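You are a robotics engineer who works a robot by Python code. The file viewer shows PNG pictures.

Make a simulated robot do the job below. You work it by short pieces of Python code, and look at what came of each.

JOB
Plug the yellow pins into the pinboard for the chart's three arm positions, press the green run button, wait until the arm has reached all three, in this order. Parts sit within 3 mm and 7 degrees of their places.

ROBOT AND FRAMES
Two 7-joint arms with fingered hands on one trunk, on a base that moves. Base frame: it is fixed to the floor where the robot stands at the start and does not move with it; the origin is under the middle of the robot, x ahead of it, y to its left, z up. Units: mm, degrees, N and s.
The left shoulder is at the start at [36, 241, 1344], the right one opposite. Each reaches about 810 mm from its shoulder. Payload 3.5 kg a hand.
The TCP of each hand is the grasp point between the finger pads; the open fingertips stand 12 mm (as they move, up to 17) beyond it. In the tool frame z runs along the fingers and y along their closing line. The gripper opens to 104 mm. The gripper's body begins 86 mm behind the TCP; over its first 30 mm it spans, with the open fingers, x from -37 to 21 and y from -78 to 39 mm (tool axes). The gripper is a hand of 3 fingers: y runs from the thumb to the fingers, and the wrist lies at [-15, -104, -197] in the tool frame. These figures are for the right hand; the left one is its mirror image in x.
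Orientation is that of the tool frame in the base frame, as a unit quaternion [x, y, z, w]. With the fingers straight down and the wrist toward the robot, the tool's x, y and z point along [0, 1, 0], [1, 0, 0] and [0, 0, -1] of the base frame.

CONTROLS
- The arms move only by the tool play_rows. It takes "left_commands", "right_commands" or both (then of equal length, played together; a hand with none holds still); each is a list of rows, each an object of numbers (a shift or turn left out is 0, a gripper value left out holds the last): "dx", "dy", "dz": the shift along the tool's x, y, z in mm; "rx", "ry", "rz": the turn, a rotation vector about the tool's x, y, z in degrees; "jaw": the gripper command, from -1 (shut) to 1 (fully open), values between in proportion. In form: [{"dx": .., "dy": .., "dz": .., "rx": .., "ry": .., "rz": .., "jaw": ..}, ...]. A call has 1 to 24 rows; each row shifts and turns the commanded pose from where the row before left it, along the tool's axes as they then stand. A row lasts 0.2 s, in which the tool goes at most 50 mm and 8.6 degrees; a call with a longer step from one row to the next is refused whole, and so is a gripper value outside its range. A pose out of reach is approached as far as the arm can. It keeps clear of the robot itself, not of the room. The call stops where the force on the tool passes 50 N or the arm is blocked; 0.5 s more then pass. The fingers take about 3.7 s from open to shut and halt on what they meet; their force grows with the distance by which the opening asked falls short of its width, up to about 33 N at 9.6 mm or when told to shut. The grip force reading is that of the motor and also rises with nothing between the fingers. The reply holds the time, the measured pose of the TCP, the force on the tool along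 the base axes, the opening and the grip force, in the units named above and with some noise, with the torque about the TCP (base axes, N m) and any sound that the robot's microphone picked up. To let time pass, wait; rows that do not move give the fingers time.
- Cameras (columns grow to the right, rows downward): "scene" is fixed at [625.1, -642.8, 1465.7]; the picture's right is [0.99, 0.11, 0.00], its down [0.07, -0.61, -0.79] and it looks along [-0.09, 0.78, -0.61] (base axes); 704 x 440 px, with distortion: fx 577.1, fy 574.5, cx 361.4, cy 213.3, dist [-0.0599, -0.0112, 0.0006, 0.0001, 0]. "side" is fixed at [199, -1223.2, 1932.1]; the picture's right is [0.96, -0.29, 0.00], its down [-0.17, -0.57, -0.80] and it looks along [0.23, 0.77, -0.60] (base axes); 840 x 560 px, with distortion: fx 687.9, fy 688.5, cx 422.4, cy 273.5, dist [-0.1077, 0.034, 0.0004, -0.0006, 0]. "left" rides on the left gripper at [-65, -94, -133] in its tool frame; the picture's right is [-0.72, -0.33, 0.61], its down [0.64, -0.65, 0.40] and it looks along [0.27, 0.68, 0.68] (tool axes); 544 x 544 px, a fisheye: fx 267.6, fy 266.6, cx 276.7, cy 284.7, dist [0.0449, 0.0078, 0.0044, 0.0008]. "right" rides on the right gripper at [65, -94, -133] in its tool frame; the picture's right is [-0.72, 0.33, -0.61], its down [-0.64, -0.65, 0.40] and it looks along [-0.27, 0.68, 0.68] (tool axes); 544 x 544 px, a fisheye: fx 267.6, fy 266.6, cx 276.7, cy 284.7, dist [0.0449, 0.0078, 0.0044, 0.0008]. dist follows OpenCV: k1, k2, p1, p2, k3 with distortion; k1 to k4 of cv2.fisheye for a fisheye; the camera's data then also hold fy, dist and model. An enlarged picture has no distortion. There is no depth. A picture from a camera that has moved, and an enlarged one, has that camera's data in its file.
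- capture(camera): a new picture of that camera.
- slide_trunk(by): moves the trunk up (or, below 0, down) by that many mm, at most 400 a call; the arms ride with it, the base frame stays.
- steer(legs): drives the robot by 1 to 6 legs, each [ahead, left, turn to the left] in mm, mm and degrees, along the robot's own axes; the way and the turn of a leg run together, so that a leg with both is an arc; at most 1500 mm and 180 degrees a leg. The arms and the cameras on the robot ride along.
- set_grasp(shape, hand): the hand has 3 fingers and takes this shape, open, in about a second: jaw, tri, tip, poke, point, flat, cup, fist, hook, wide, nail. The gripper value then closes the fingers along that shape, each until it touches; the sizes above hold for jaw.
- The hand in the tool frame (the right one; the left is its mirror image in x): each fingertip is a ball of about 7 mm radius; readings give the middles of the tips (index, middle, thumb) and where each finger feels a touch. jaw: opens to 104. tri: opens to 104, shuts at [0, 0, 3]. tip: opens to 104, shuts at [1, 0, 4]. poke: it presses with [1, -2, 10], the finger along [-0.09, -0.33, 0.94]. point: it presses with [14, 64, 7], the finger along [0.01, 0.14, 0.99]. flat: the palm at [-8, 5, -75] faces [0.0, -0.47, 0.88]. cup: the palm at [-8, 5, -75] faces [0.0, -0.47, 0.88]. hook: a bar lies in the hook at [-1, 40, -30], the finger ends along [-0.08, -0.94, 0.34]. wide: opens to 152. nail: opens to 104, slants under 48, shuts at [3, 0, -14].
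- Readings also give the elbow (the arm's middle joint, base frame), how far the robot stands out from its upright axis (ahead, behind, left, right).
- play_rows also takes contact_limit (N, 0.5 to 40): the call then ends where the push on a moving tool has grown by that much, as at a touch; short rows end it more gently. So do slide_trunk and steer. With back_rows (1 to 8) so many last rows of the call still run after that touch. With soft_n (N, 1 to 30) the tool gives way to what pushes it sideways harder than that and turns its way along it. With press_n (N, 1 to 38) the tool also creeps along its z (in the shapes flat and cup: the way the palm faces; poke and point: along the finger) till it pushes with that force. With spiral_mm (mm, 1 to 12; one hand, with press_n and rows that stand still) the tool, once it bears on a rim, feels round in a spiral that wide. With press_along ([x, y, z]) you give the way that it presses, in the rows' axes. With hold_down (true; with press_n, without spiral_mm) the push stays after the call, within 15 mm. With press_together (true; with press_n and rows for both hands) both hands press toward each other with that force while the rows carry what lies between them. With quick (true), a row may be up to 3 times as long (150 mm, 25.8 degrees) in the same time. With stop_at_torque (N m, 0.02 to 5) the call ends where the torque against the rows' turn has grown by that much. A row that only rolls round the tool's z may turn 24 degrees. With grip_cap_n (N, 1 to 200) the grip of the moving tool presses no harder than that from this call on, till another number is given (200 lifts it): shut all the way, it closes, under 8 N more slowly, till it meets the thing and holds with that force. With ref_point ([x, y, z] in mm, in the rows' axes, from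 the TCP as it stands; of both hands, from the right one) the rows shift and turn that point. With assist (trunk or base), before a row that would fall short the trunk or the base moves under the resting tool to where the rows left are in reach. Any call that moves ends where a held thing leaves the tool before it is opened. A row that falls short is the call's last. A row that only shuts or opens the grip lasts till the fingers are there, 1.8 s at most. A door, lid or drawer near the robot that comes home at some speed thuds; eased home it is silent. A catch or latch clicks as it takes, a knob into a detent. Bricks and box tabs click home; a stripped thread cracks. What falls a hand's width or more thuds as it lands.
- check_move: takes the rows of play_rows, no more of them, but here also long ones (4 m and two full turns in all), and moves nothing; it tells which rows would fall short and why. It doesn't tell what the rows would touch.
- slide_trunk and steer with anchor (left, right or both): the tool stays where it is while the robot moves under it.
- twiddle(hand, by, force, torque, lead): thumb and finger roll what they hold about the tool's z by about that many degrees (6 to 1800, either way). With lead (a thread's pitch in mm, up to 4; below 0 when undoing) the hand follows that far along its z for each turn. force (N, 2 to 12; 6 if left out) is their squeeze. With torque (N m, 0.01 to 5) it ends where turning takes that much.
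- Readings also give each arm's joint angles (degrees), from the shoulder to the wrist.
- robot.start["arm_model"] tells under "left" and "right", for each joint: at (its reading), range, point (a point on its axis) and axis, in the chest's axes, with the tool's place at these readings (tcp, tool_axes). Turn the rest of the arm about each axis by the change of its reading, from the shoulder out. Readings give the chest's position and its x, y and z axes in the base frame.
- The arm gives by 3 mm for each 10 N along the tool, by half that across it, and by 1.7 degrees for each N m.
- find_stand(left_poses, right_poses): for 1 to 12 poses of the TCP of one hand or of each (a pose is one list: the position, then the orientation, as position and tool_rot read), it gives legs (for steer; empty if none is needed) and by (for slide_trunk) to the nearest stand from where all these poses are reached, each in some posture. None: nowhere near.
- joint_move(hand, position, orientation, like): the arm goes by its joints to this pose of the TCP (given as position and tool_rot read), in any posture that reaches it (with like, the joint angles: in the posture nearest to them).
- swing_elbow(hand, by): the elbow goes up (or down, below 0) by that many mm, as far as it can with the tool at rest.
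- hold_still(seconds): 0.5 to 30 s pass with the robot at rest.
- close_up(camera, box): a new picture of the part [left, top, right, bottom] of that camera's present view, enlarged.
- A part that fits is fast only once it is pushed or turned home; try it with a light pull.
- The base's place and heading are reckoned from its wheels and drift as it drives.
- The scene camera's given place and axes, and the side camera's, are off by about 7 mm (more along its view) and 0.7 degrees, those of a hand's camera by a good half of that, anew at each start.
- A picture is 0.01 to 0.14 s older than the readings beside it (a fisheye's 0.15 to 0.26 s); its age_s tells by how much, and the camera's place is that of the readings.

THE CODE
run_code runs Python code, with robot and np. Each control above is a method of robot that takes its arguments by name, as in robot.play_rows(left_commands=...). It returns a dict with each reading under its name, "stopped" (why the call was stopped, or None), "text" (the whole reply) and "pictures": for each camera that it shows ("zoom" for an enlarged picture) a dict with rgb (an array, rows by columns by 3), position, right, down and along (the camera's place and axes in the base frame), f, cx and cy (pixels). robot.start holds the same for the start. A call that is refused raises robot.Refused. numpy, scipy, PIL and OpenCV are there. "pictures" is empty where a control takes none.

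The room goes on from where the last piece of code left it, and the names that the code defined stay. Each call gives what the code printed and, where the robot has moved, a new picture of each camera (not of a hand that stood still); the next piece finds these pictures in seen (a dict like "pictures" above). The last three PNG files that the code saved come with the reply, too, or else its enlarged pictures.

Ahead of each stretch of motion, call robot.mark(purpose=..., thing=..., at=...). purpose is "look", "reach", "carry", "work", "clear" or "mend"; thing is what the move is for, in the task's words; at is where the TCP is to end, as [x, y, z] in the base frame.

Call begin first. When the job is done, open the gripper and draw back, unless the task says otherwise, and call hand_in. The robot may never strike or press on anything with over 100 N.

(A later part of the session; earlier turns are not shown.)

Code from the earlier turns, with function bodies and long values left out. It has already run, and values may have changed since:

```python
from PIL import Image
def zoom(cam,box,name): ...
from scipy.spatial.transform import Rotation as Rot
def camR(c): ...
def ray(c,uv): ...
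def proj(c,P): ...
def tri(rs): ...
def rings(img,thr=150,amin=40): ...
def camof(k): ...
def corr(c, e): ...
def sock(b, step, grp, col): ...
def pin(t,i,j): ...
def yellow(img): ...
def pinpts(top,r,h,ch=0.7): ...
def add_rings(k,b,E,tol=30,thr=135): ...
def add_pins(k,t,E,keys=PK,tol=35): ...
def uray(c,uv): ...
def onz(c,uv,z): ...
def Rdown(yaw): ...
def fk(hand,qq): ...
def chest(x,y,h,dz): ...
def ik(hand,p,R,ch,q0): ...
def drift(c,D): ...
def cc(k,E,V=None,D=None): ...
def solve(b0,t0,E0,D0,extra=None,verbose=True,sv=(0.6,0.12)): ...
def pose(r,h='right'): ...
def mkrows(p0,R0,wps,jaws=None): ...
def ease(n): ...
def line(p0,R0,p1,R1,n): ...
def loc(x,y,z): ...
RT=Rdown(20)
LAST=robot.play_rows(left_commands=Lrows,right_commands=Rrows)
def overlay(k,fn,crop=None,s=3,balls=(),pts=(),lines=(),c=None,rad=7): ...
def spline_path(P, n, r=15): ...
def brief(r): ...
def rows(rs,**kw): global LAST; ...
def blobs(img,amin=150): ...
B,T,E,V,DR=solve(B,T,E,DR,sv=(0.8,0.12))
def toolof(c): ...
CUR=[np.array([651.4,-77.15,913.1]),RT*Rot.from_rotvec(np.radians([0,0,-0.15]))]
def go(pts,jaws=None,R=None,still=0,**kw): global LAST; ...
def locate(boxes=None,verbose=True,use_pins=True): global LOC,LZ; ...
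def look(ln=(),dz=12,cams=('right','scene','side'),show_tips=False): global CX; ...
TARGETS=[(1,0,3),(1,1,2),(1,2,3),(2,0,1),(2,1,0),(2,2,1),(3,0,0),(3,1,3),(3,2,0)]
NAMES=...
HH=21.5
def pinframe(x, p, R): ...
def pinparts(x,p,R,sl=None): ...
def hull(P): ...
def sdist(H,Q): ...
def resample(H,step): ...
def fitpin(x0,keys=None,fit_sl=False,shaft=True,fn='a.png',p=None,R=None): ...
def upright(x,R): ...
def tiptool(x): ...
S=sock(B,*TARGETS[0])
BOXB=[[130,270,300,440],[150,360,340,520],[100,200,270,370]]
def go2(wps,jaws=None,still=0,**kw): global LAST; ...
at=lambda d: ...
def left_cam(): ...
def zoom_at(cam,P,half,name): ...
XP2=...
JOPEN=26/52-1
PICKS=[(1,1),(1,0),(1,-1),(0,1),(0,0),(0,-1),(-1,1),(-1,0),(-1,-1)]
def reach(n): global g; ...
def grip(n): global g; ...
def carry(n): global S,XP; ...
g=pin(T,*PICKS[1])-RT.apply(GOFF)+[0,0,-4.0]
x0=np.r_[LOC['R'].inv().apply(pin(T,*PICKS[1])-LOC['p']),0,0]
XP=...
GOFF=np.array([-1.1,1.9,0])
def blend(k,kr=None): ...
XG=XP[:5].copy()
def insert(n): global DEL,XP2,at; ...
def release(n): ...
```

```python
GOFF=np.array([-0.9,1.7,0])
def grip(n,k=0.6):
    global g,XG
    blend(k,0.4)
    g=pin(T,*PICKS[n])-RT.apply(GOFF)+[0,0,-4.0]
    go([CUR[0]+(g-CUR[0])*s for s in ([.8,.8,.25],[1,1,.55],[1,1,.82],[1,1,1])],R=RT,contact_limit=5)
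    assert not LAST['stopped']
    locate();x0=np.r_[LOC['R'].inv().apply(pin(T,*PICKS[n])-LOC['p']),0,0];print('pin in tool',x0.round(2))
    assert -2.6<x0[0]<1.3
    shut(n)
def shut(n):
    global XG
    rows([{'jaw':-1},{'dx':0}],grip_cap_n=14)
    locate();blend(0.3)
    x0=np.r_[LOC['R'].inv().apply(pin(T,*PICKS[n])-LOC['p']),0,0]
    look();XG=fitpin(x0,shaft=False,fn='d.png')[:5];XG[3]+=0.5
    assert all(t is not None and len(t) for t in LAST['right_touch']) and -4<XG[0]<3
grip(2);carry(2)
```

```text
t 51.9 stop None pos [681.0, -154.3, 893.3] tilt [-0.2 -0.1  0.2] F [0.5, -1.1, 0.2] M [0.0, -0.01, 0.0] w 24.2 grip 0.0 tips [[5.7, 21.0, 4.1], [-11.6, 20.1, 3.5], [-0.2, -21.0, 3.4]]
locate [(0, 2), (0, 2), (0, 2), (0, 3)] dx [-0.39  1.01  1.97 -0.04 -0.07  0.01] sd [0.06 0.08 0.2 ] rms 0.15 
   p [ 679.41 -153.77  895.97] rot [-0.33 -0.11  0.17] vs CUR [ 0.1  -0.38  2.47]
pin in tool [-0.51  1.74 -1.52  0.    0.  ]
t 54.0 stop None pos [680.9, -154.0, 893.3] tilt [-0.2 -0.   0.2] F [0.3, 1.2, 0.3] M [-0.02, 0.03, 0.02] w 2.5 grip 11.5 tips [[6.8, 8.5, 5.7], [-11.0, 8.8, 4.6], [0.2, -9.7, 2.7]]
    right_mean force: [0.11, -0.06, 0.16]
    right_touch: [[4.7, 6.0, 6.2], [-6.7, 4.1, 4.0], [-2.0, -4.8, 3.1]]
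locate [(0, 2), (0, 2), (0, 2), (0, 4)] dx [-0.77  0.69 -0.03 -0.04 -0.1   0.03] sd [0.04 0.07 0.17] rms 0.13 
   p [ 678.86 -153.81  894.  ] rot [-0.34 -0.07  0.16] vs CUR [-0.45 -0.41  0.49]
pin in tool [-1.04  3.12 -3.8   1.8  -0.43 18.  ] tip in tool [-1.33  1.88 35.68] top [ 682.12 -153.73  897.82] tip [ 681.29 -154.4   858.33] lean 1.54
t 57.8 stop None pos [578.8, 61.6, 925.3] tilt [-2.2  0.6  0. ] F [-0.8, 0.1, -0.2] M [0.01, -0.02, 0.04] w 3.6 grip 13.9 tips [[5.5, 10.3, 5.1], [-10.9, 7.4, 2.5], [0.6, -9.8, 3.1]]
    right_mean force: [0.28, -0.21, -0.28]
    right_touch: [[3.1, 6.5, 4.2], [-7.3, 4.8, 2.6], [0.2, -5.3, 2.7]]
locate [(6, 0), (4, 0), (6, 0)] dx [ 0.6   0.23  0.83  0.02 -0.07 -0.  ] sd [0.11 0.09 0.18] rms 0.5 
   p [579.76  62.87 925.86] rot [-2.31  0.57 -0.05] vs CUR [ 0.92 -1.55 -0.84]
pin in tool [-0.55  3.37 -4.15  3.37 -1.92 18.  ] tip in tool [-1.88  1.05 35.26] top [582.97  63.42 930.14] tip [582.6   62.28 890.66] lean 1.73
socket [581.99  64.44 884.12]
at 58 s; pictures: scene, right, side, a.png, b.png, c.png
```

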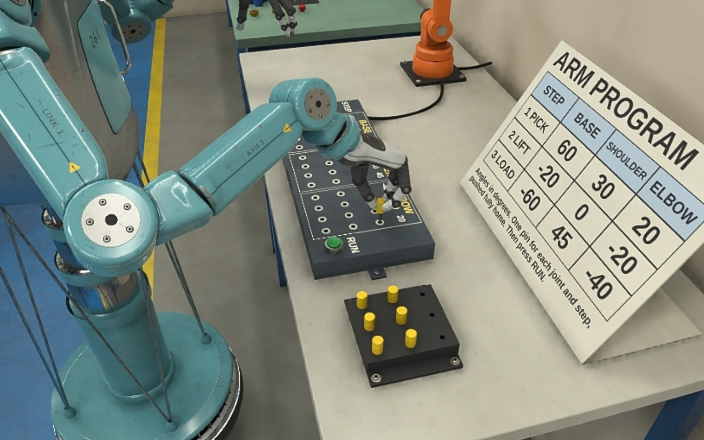

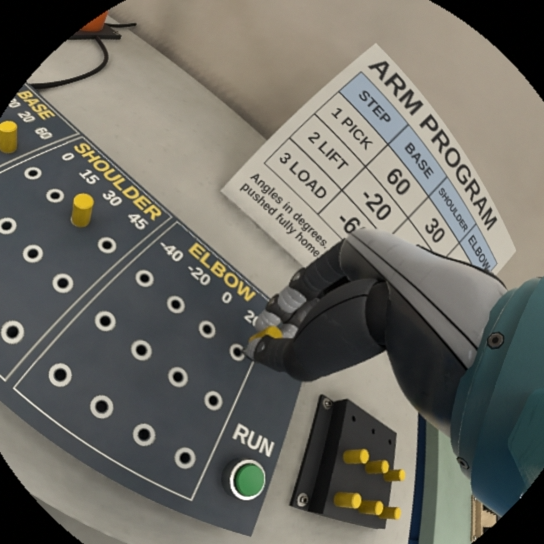

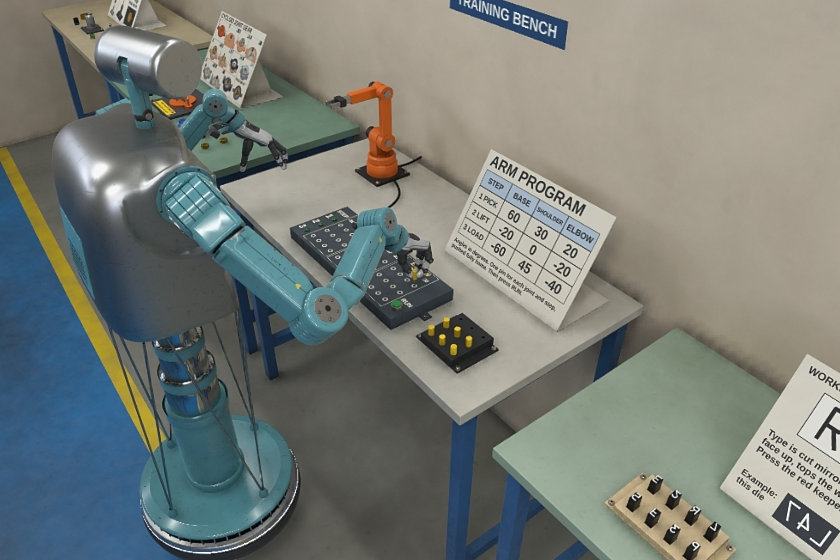

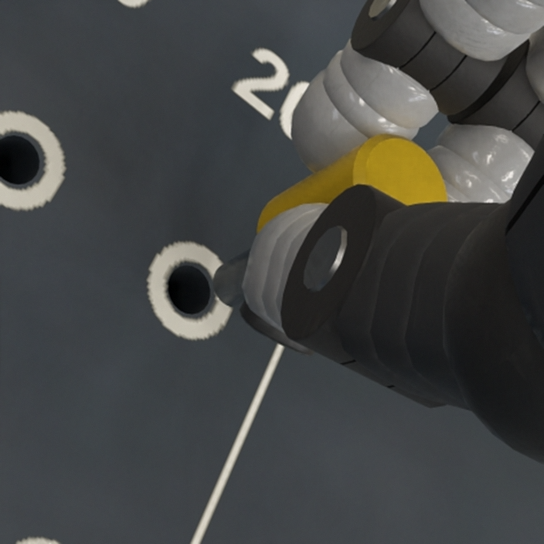

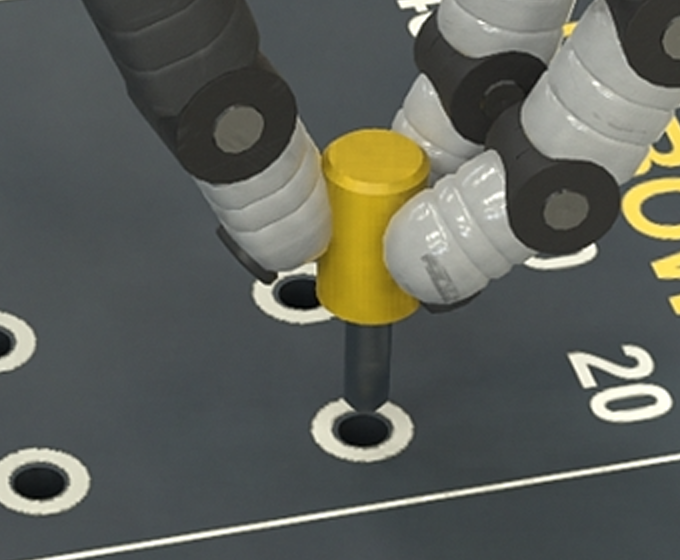

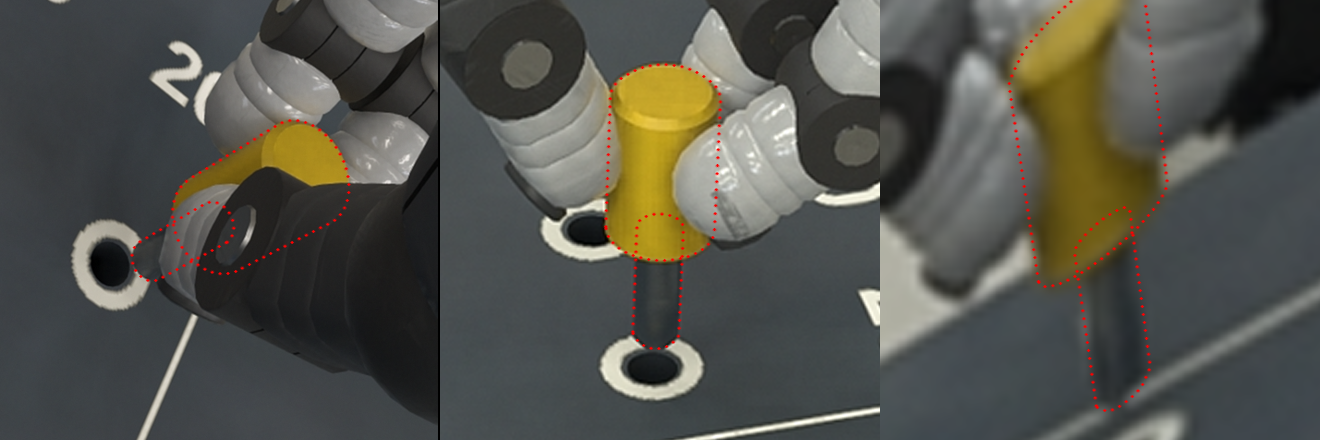

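```python
insert(2);DEL=DEL*1.6;release(2);reach(3);look();Image.open('d.png').save('c.png')
```

```text
t 60.5 stop None pos [579.2, 64.1, 901.2] tilt [-3.4  1.8 -0. ] F [-0.1, -0.9, 4.8] M [0.02, 0.01, 0.0] w 1.8 grip 14.1 tips [[5.3, 9.5, 5.2], [-12.2, 8.4, 3.0], [0.3, -10.5, 3.0]]
    right_mean force: [-0.26, -0.11, 3.88]
    right_touch: [[2.7, 5.5, 4.1], [-8.0, 5.1, 3.5], [-1.2, -4.8, 3.6]]
locate [(5, 0), (4, 0), (6, 0)] dx [-1.54  0.63 -0.49  0.01 -0.04  0.04] sd [0.06 0.05 0.15] rms 0.47 
   p [579.23  65.12 901.18] rot [-3.5   1.87 -0.09] vs CUR [0.42 1.1  2.38]
pin in tool [-1.29  3.11 -4.44  3.19 -1.54 18.  ] tip in tool [-2.36  0.91 34.98] top [582.38  64.74 905.77] tip [582.51  65.02 866.27] lean 0.46
t 62.0 stop None pos [580.4, 65.6, 901.8] tilt [-3.3  1.9  0.1] F [-0.4, -0.4, -0.1] M [0.0, 0.0, 0.02] w 24.0 grip 0.0 tips [[6.4, 20.3, 4.4], [-11.3, 19.6, 4.0], [0.4, -20.6, 3.2]]
locate [(5, 0), (4, 0), (6, 0)] dx [-0.65  0.53  0.11  0.03 -0.05  0.05] sd [0.06 0.05 0.15] rms 0.46 
   p [579.38  64.78 902.22] rot [-3.36  1.87 -0.05] vs CUR [ 1.08 -0.11  1.15]
pin in tool [-1.09  2.62 -3.48  3.31 -1.89 18.  ] tip in tool [-2.39  0.33 35.94] top [582.05  64.48 905.81] tip [582.09  64.48 866.31] lean 0.05
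t 64.9 stop None pos [609.4, -94.9, 913.3] tilt [ 0.3 -0.   0. ] F [0.3, -0.4, 0.7] M [0.0, 0.01, 0.02] w 23.9 grip 0.1 tips [[6.4, 20.3, 4.4], [-11.3, 19.6, 4.0], [0.4, -20.6, 3.2]]
    right_mean force: [0.33, -0.27, -0.15]
locate [(0, 2), (0, 3), (1, 0), (0, 0)] dx [ 1.19  1.35  1.71 -0.02  0.    0.12] sd [0.12 0.12 0.18] rms 0.09 
   p [609.55 -93.45 913.42] rot [ 0.27 -0.15 -0.09] vs CUR [-0.93 -0.   -0.08]
pin in tool [-1.18  2.65 15.91]
at 65 s; pictures: scene, right, side, a.png, b.png, c.png
```

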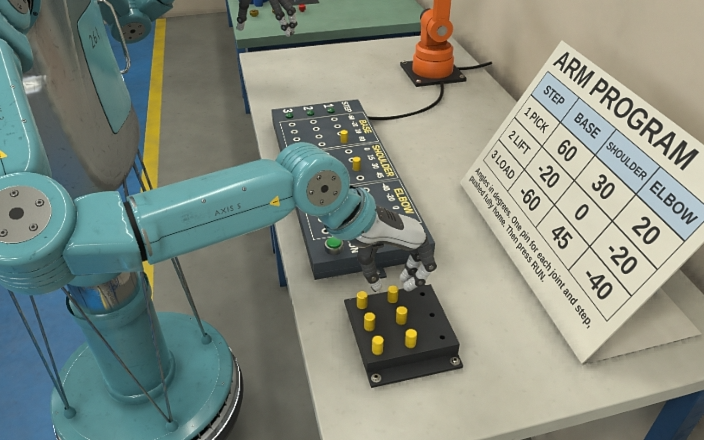

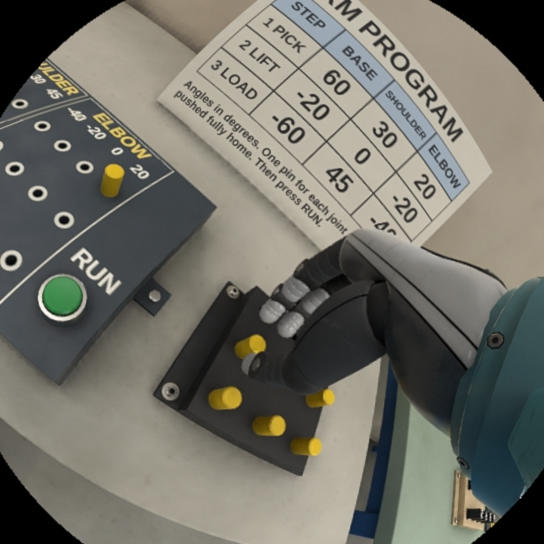

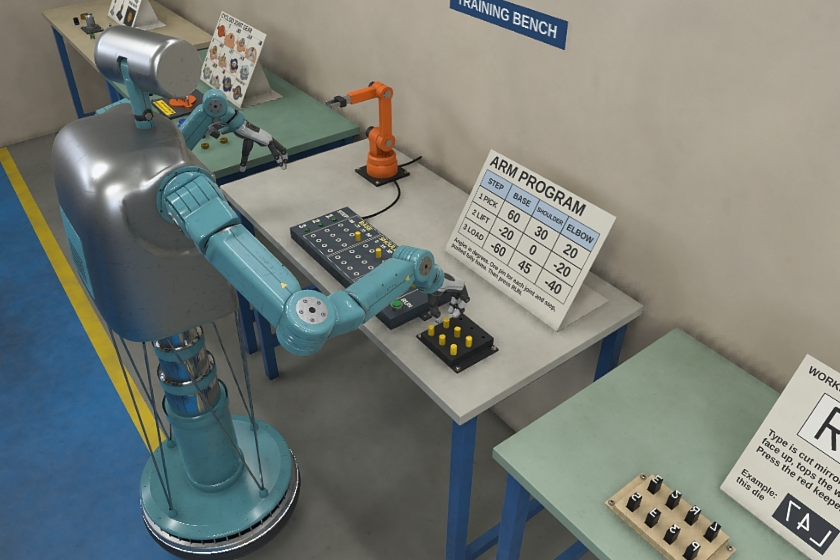

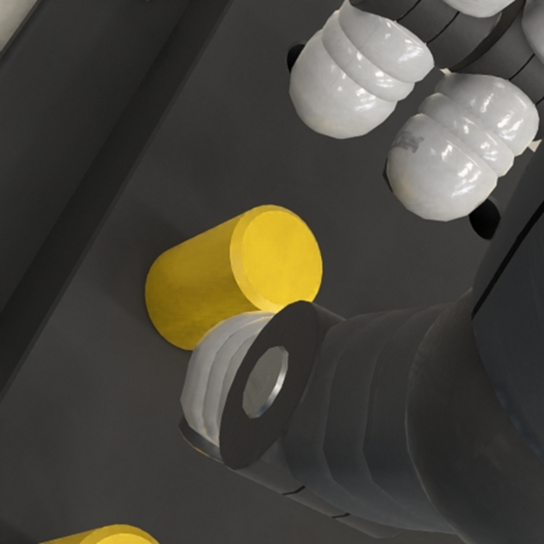

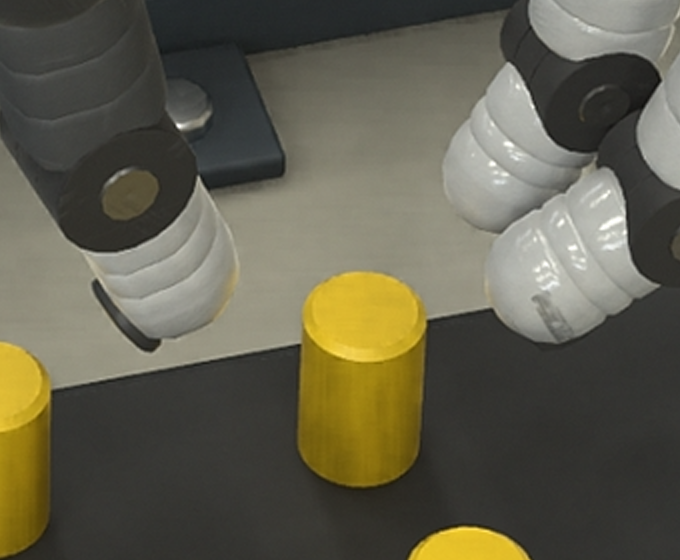

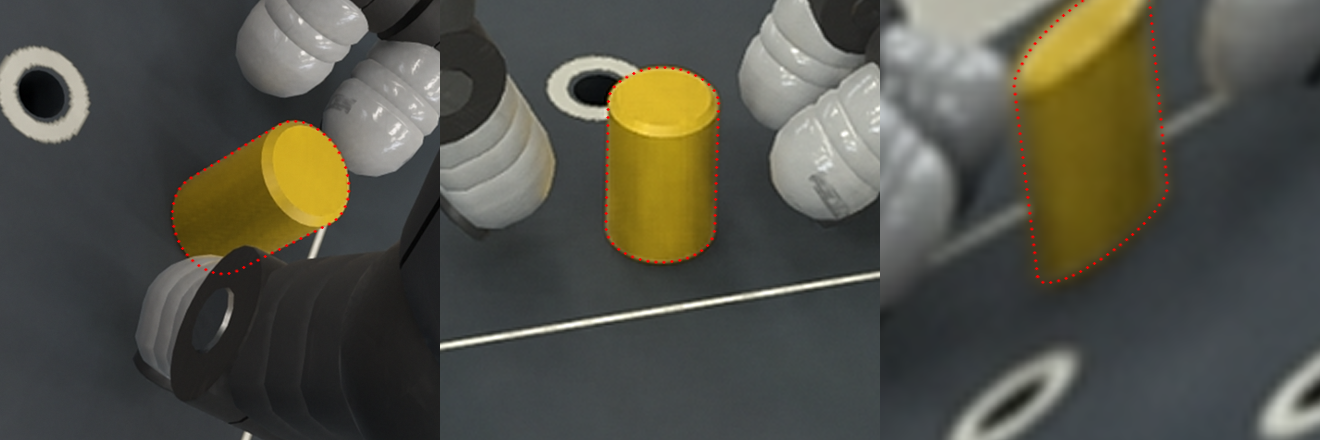

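```python
GOFF=np.array([-0.7,1.7,0])
grip(3);carry(3)
```

```text
t 66.1 stop None pos [610.9, -95.5, 891.9] tilt [ 0.1 -0.1  0. ] F [0.1, 0.5, 0.2] M [-0.03, -0.02, -0.02] w 23.9 grip 0.1 tips [[6.4, 20.3, 4.4], [-11.3, 19.6, 4.0], [0.4, -20.6, 3.2]]
locate [(0, 1), (0, 3), (0, 0), (0, 0)] dx [-0.14  0.11  3.54 -0.11 -0.05  0.  ] sd [0.31 0.28 0.49] rms 0.13 
   p [610.63 -94.72 896.03] rot [ 0.23 -0.27 -0.01] vs CUR [ 0.08 -1.09  2.52]
pin in tool [ 0.34  1.99 -1.49  0.    0.  ]
t 68.0 stop None pos [610.9, -95.6, 892.2] tilt [ 0.1 -0.1  0. ] F [0.4, 0.7, 0.1] M [0.01, -0.01, 0.0] w 6.1 grip 11.3 tips [[7.1, 10.2, 4.4], [-10.5, 8.7, 4.0], [0.2, -10.8, 2.5]]
    right_mean force: [0.03, 0.18, -0.11]
    right_touch: [[3.4, 5.9, 4.1], [-7.0, 4.6, 3.5], [-1.0, -6.0, 3.0]]
locate [(0, 2), (0, 4), (0, 0), (0, 0)] dx [-0.16  0.52  0.14 -0.06 -0.04  0.02] sd [0.19 0.16 0.35] rms 0.11 
   p [610.64 -94.36 892.96] rot [ 0.21 -0.24 -0.03] vs CUR [ 0.08 -0.73 -0.54]
pin in tool [-0.63  2.59 -5.62  1.4   0.4  18.  ] tip in tool [-0.36  1.63 33.87] top [613.3  -94.04 898.57] tip [612.22 -94.31 859.09] lean 1.62
t 72.8 stop None pos [431.0, 344.2, 925.2] tilt [-2.  -0.1 -0. ] F [-0.2, -1.1, -0.1] M [0.0, -0.01, 0.01] w 6.3 grip 13.8 tips [[6.0, 10.1, 3.5], [-10.5, 6.1, 3.3], [0.9, -10.1, 2.6]]
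    right_mean force: [0.11, 0.3, -0.24]
    right_touch: [[4.1, 7.2, 4.3], [-7.3, 5.3, 3.5], [-0.5, -5.6, 3.7]]
locate [(9, 0), (11, 0), (4, 0)] dx [-0.5  -0.78 -1.03 -0.03  0.07 -0.06] sd [0.1  0.07 0.16] rms 0.54 
   p [430.74 344.75 926.07] rot [-1.93 -0.03 -0.21] vs CUR [ 1.34 -0.96  1.16]
pin in tool [-0.17  3.38 -5.56  1.72 -0.1  18.  ] tip in tool [-0.24  2.19 33.92] top [433.79 345.7  931.74] tip [433.95 345.66 892.24] lean 0.24
socket [431.86 345.98 884.12]
at 73 s; pictures: scene, right, side, a.png, b.png, c.png
```

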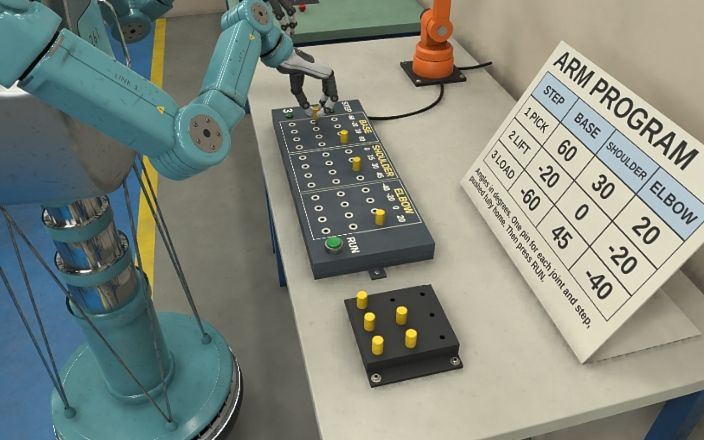

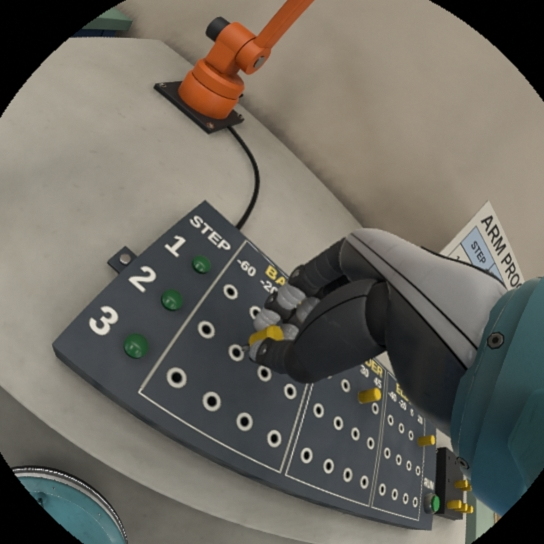

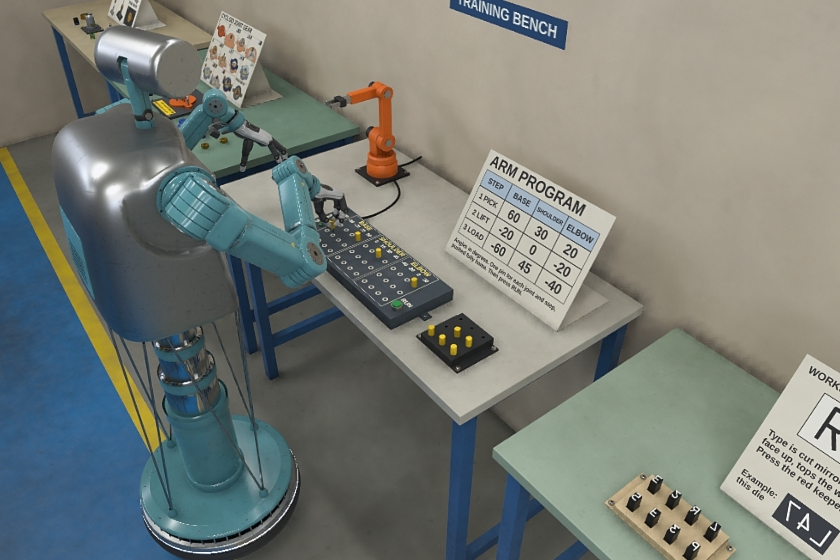

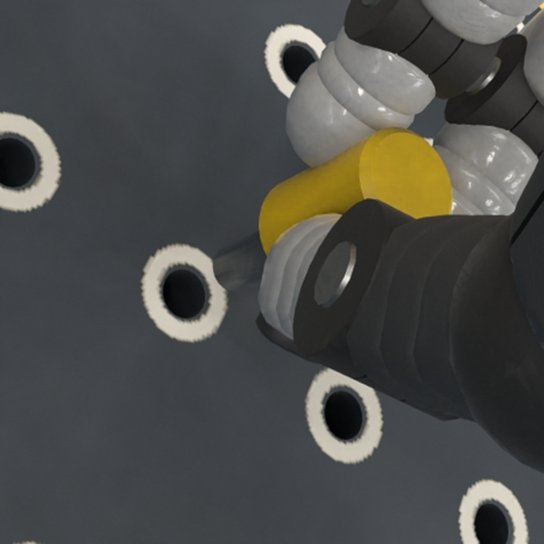

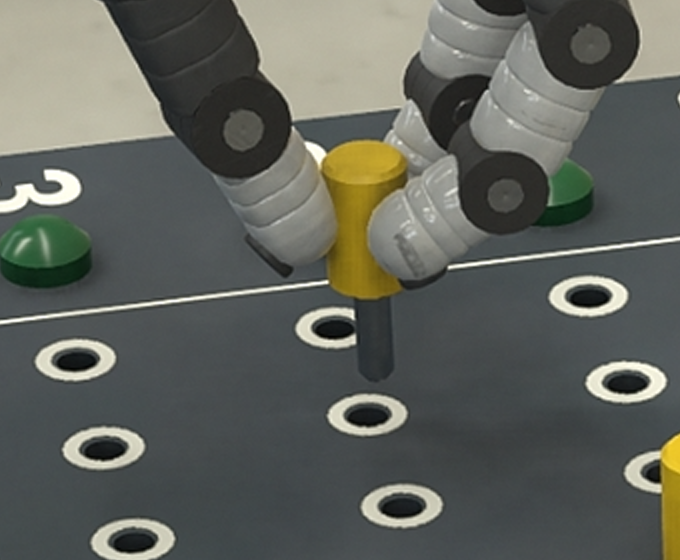

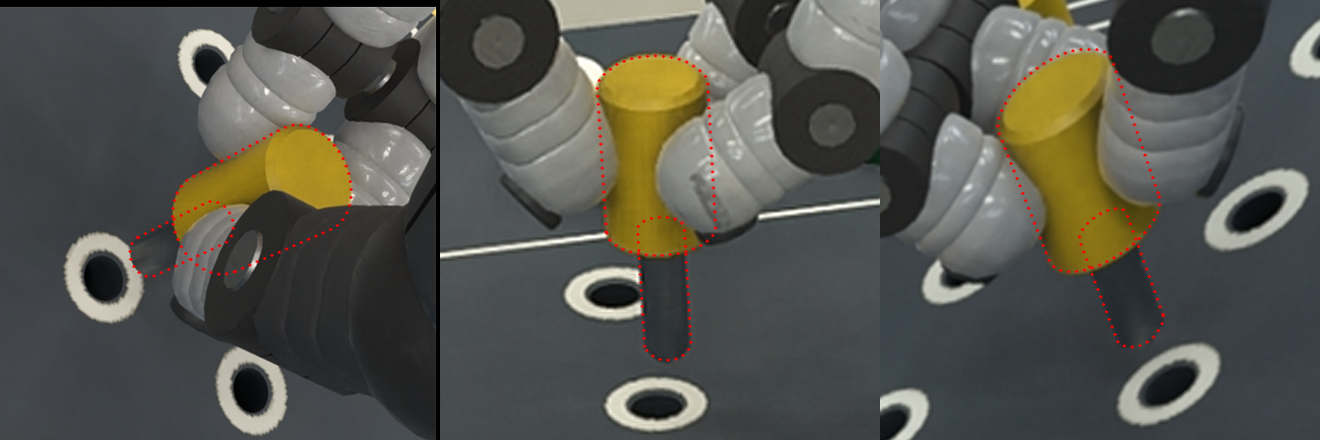

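```python
insert(3);DEL=DEL*2;release(3);reach(4);look();Image.open('d.png').save('c.png')
```

```text
t 75.2 stop None pos [430.7, 345.0, 899.3] tilt [-2.1  0.  -0.2] F [-0.6, -0.2, 3.5] M [-0.03, 0.03, -0.03] w 5.8 grip 13.6 tips [[6.0, 10.1, 3.5], [-12.4, 7.0, 3.4], [0.9, -10.1, 2.6]]
    right_mean force: [-1.65, -0.78, 3.8]
    right_touch: [[3.0, 6.8, 3.3], [-6.9, 4.6, 3.4], [-0.4, -5.2, 3.9]]
locate [(5, 0), (6, 0), (3, 0)] dx [ 0.2  -0.02  0.59 -0.02  0.02  0.11] sd [0.09 0.05 0.14] rms 0.87 
   p [429.42 345.83 899.7 ] rot [-2.02  0.03 -0.26] vs CUR [0.64 0.78 2.23]
pin in tool [-0.45  3.12 -5.91  2.16 -0.02 18.  ] tip in tool [-0.46  1.63 33.56] top [432.31 346.41 905.72] tip [432.22 346.38 866.22] lean 0.13
t 76.8 stop None pos [430.4, 345.4, 898.8] tilt [-2.  -0.  -0.1] F [0.2, 0.1, 0.0] M [-0.04, 0.01, -0.03] w 26.1 grip 0.1 tips [[6.4, 20.3, 4.2], [-11.0, 19.7, 4.3], [0.4, -20.7, 2.3]]
locate [(5, 0), (6, 0), (2, 0)] dx [ 0.59 -0.18 -0.13 -0.05  0.12  0.05] sd [0.09 0.06 0.14] rms 0.47 
   p [430.48 345.91 899.68] rot [-1.88 -0.04 -0.21] vs CUR [2.64 0.19 0.69]
pin in tool [-0.22  2.13 -5.92  2.24  0.09 18.  ] tip in tool [-0.16  0.58 33.55] top [432.37 346.37 905.67] tip [432.13 346.32 866.17] lean 0.36
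t 81.6 stop None pos [622.7, -132.2, 914.4] tilt [-0.2  0.3  0. ] F [0.1, -1.1, 0.2] M [0.01, -0.01, 0.01] w 26.4 grip 0.1 tips [[6.4, 20.3, 4.2], [-11.0, 19.7, 4.3], [0.4, -20.7, 2.3]]
    right_mean force: [-0.15, 0.08, -0.07]
locate [(0, 2), (0, 2), (0, 1), (0, 1)] dx [ 0.16  0.1  -0.19 -0.   -0.01 -0.08] sd [0.16 0.12 0.33] rms 0.1 
   p [ 622.44 -131.18  914.68] rot [-0.17  0.18  0.07] vs CUR [-1.87 -0.01  1.18]
pin in tool [-1.38  3.41 17.18]
at 82 s; pictures: scene, right, side, a.png, b.png, c.png
```

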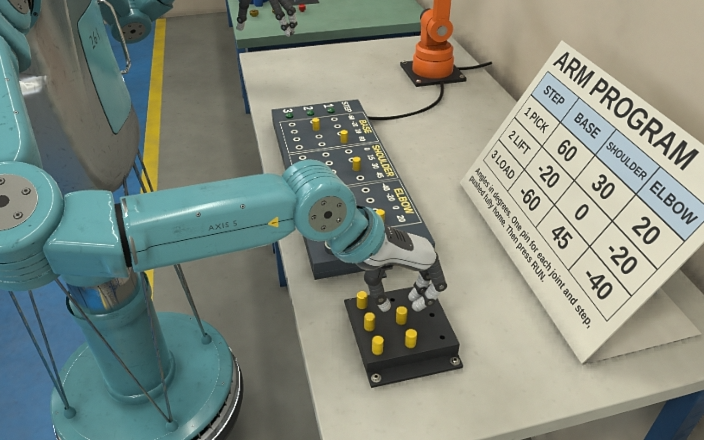

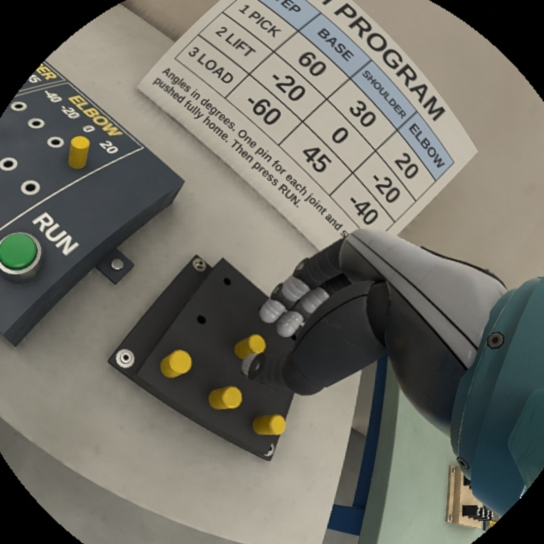

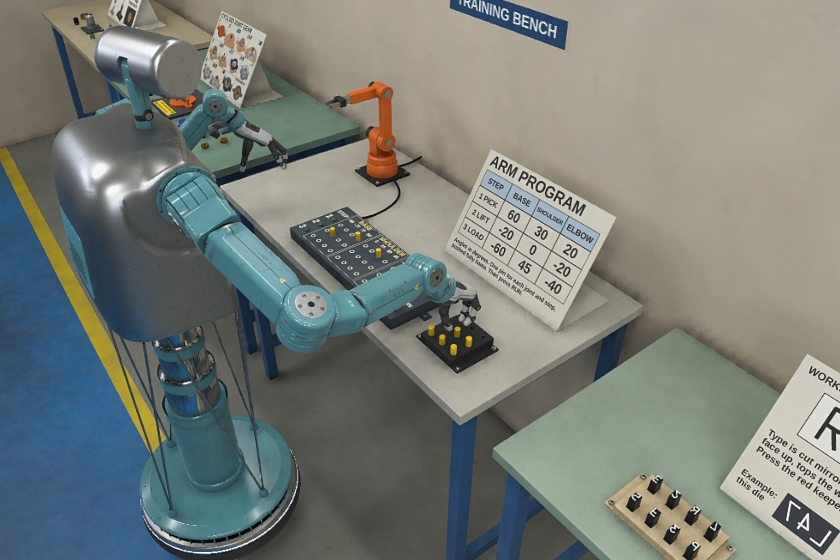

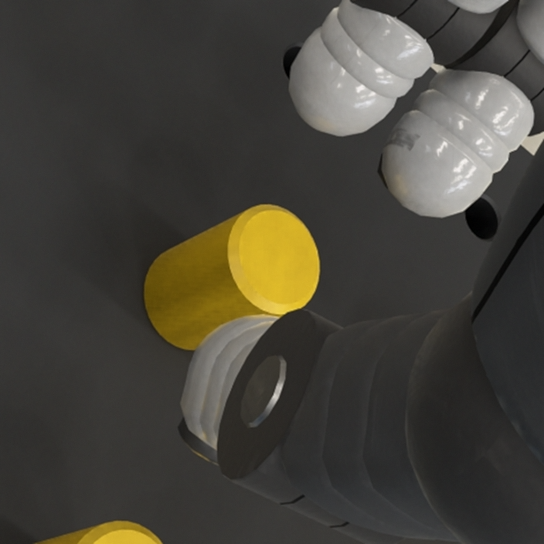

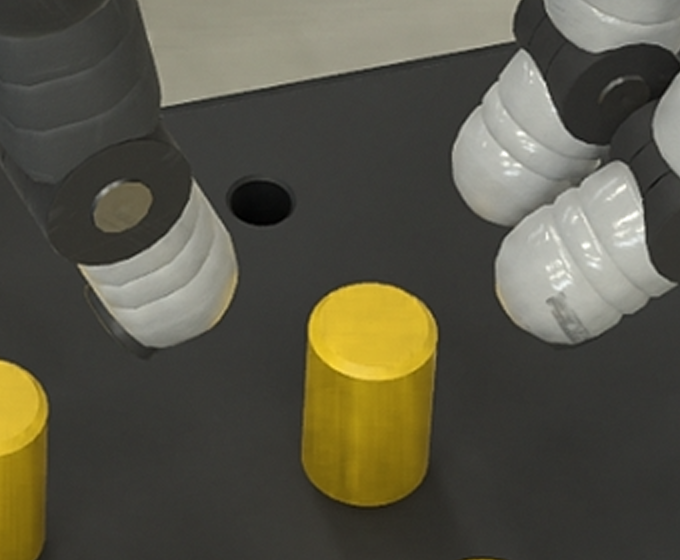

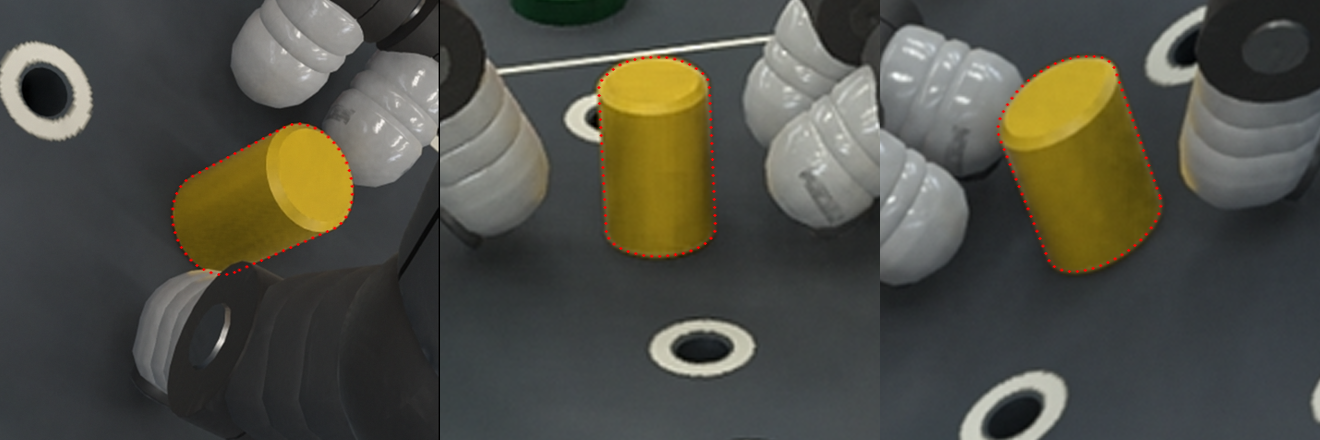

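```python
grip(4,k=[0.8,0.6,0.4]);carry(4)
```

```text
t 83.0 stop None pos [623.7, -132.9, 892.9] tilt [-0.2 -0.   0. ] F [-0.4, -0.7, -1.1] M [0.0, 0.0, 0.02] w 26.4 grip 0.0 tips [[6.4, 20.3, 4.2], [-11.0, 19.7, 4.3], [0.4, -20.7, 2.3]]
locate [(0, 4), (0, 2), (0, 1), (0, 1)] dx [-1.19  1.29  0.39  0.11  0.03 -0.07] sd [0.11 0.08 0.22] rms 0.19 
   p [ 624.37 -131.53  893.55] rot [-0.14  0.07  0.12] vs CUR [ 0.06 -0.35  0.05]
pin in tool [-0.34  1.78 -3.95  0.    0.  ]
t 84.7 stop None pos [623.7, -132.8, 893.4] tilt [-0.1 -0.1  0. ] F [-0.7, 0.1, 0.0] M [0.0, -0.01, 0.01] w 4.8 grip 10.6 tips [[5.8, 11.2, 5.3], [-11.1, 8.6, 3.9], [0.1, -10.5, 3.2]]
    right_mean force: [-0.08, 0.28, 0.23]
    right_touch: [[3.5, 7.0, 4.4], [-6.9, 6.0, 3.0], [-1.3, -5.2, 2.3]]
locate [(0, 3), (0, 2), (0, 1), (0, 1)] dx [-1.25  1.07 -0.38 -0.05 -0.04  0.  ] sd [0.12 0.09 0.26] rms 0.12 
   p [ 624.23 -131.76  893.36] rot [-0.13 -0.2   0.05] vs CUR [-0.07 -0.59 -0.14]
pin in tool [-0.71  3.3  -4.52  1.86 -0.15 18.  ] tip in tool [-0.82  2.01 34.96] top [ 627.56 -131.3   897.89] tip [ 626.52 -131.93  858.41] lean 1.76
t 89.4 stop None pos [465.6, 253.3, 926.4] tilt [-2.5  0.2 -0. ] F [-0.4, -0.1, -0.1] M [0.0, 0.03, -0.02] w 4.4 grip 13.9 tips [[5.8, 10.5, 4.9], [-11.1, 8.6, 3.6], [-1.2, -10.5, 2.3]]
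    right_mean force: [-0.04, 0.16, -0.28]
    right_touch: [[4.1, 6.4, 4.2], [-7.1, 4.8, 2.8], [-1.9, -4.4, 3.3]]
locate [(10, 0), (11, 0), (8, 0)] dx [-0.13 -0.45  0.1  -0.02 -0.04 -0.03] sd [0.07 0.05 0.08] rms 0.54 
   p [464.58 254.15 926.04] rot [-2.47  0.3  -0.13] vs CUR [2.16 0.52 0.07]
pin in tool [-0.37  3.28 -4.59  2.65 -1.31 18.  ] tip in tool [-1.28  1.46 34.86] top [467.61 254.84 930.76] tip [467.74 254.14 891.27] lean 1.03
socket [465.59 254.01 884.12]
at 89 s; pictures: scene, right, side, a.png, b.png, c.png
```

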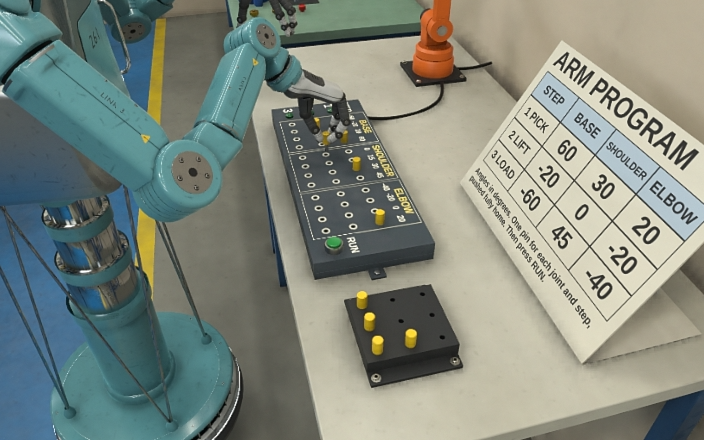

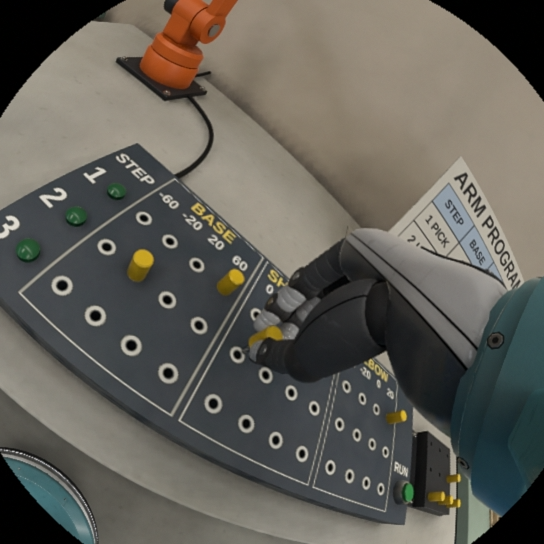

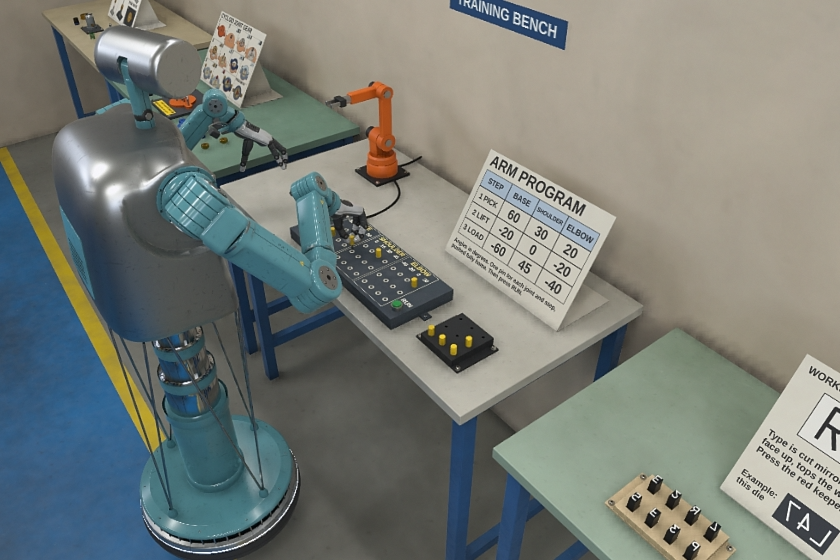

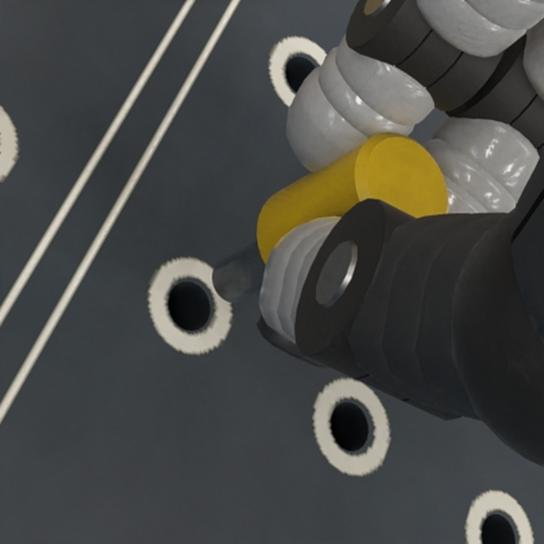

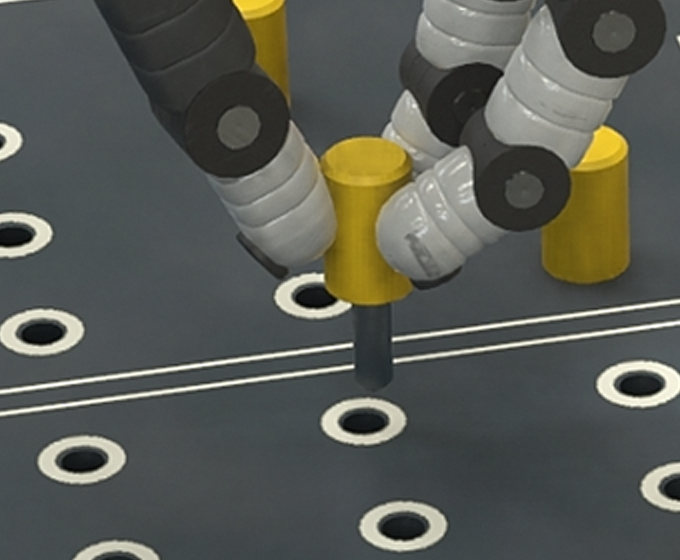

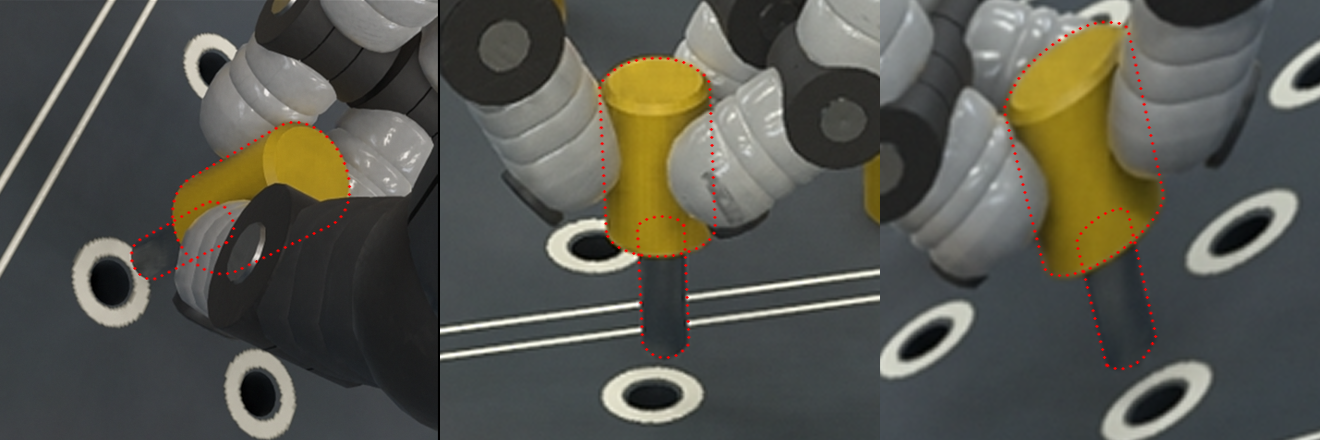

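```python
def insert(n,k=(1.0,0.6,0.4)):
    global at,DEL,XP2
    before=CUR[0].copy();blend(k,0.4);DEL=2*(CUR[0]-before)
    Rn=upright(XP,CUR[1]);at=lambda d:S+[0,0,d]-Rn.apply(tiptool(XP))
    assert np.linalg.norm((at(0)-CUR[0])[:2])<7
    robot.mark(purpose='work',thing='yellow pin plugged fully home, '+NAMES[n],at=at(-18).tolist())
    go2([(at(d),Rn) for d in (4.5,2,-0.5,-3.5,-7.5,-12,-16,-18.5,-20.5)],still=2,contact_limit=8)
    locate(BOXB);look(dz=18,cams=('right','scene','left'));XP2=fitpin(XP,shaft=False,fn='c.png')
    top=LOC['p']+LOC['R'].apply(XP2[:3])
    assert top[2]-S[2]<HH+1.0 and np.linalg.norm((top-S)[:2])<2.5
insert(4);release(4);reach(5);look();Image.open('d.png').save('c.png')
```

```text
t 91.8 stop None pos [461.7, 252.7, 900.9] tilt [-2.8  1.4  0.5] F [0.0, -0.4, 2.6] M [0.03, -0.01, 0.01] w 4.5 grip 14.3 tips [[7.1, 9.8, 3.9], [-11.1, 8.6, 3.6], [0.4, -10.1, 2.8]]
    right_mean force: [0.61, -0.77, 2.31]
    right_touch: [[4.1, 7.7, 4.4], [-7.5, 4.7, 3.6], [0.1, -5.2, 2.9]]
locate [(6, 0), (6, 0), (8, 0)] dx [-0.76  0.47  0.23  0.03  0.05  0.18] sd [0.05 0.04 0.09] rms 0.76 
   p [462.47 253.15 900.71] rot [-2.81  1.34  0.38] vs CUR [-0.07 -0.26  2.32]
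pin in tool [ 0.2   3.14 -4.84  2.31 -1.8  18.  ] tip in tool [-1.04  1.55 34.61] top [465.17 254.21 905.71] tip [465.6  254.03 866.21] lean 0.67
t 93.4 stop None pos [461.6, 252.6, 900.8] tilt [-2.7  1.3  0.5] F [0.3, -0.7, -0.6] M [-0.01, 0.01, 0.01] w 24.6 grip 0.1 tips [[5.5, 20.1, 3.4], [-11.0, 19.4, 3.9], [-0.8, -21.0, 3.3]]
locate [(6, 0), (6, 0), (8, 0)] dx [-0.76  0.44  0.17  0.02  0.07  0.19] sd [0.05 0.04 0.09] rms 0.84 
   p [462.35 253.17 900.57] rot [-2.72  1.32  0.36] vs CUR [1.98 0.07 0.2 ]
pin in tool [-0.08  3.28 -5.    2.71 -1.42 18.  ] tip in tool [-1.06  1.41 34.44] top [465.28 254.   905.72] tip [465.31 253.95 866.22] lean 0.09
t 97.8 stop None pos [638.2, -171.2, 914.2] tilt [-0.3  0.2  0. ] F [0.3, 0.2, -0.2] M [0.02, 0.0, 0.0] w 25.1 grip 0.0 tips [[5.5, 20.1, 3.4], [-11.0, 19.4, 3.9], [0.9, -20.9, 3.2]]
    right_mean force: [0.27, -0.07, -0.07]
locate [(0, 1), (0, 1), (0, 2), (0, 1)] dx [-0.13  0.07  0.08 -0.03 -0.03  0.03] sd [0.15 0.12 0.33] rms 0.08 
   p [ 638.38 -169.44  914.11] rot [-0.1   0.14  0.14] vs CUR [ 0.32 -0.72  0.61]
pin in tool [ 0.05  1.62 16.61]
at 98 s; pictures: scene, right, side, a.png, b.png, c.png
```

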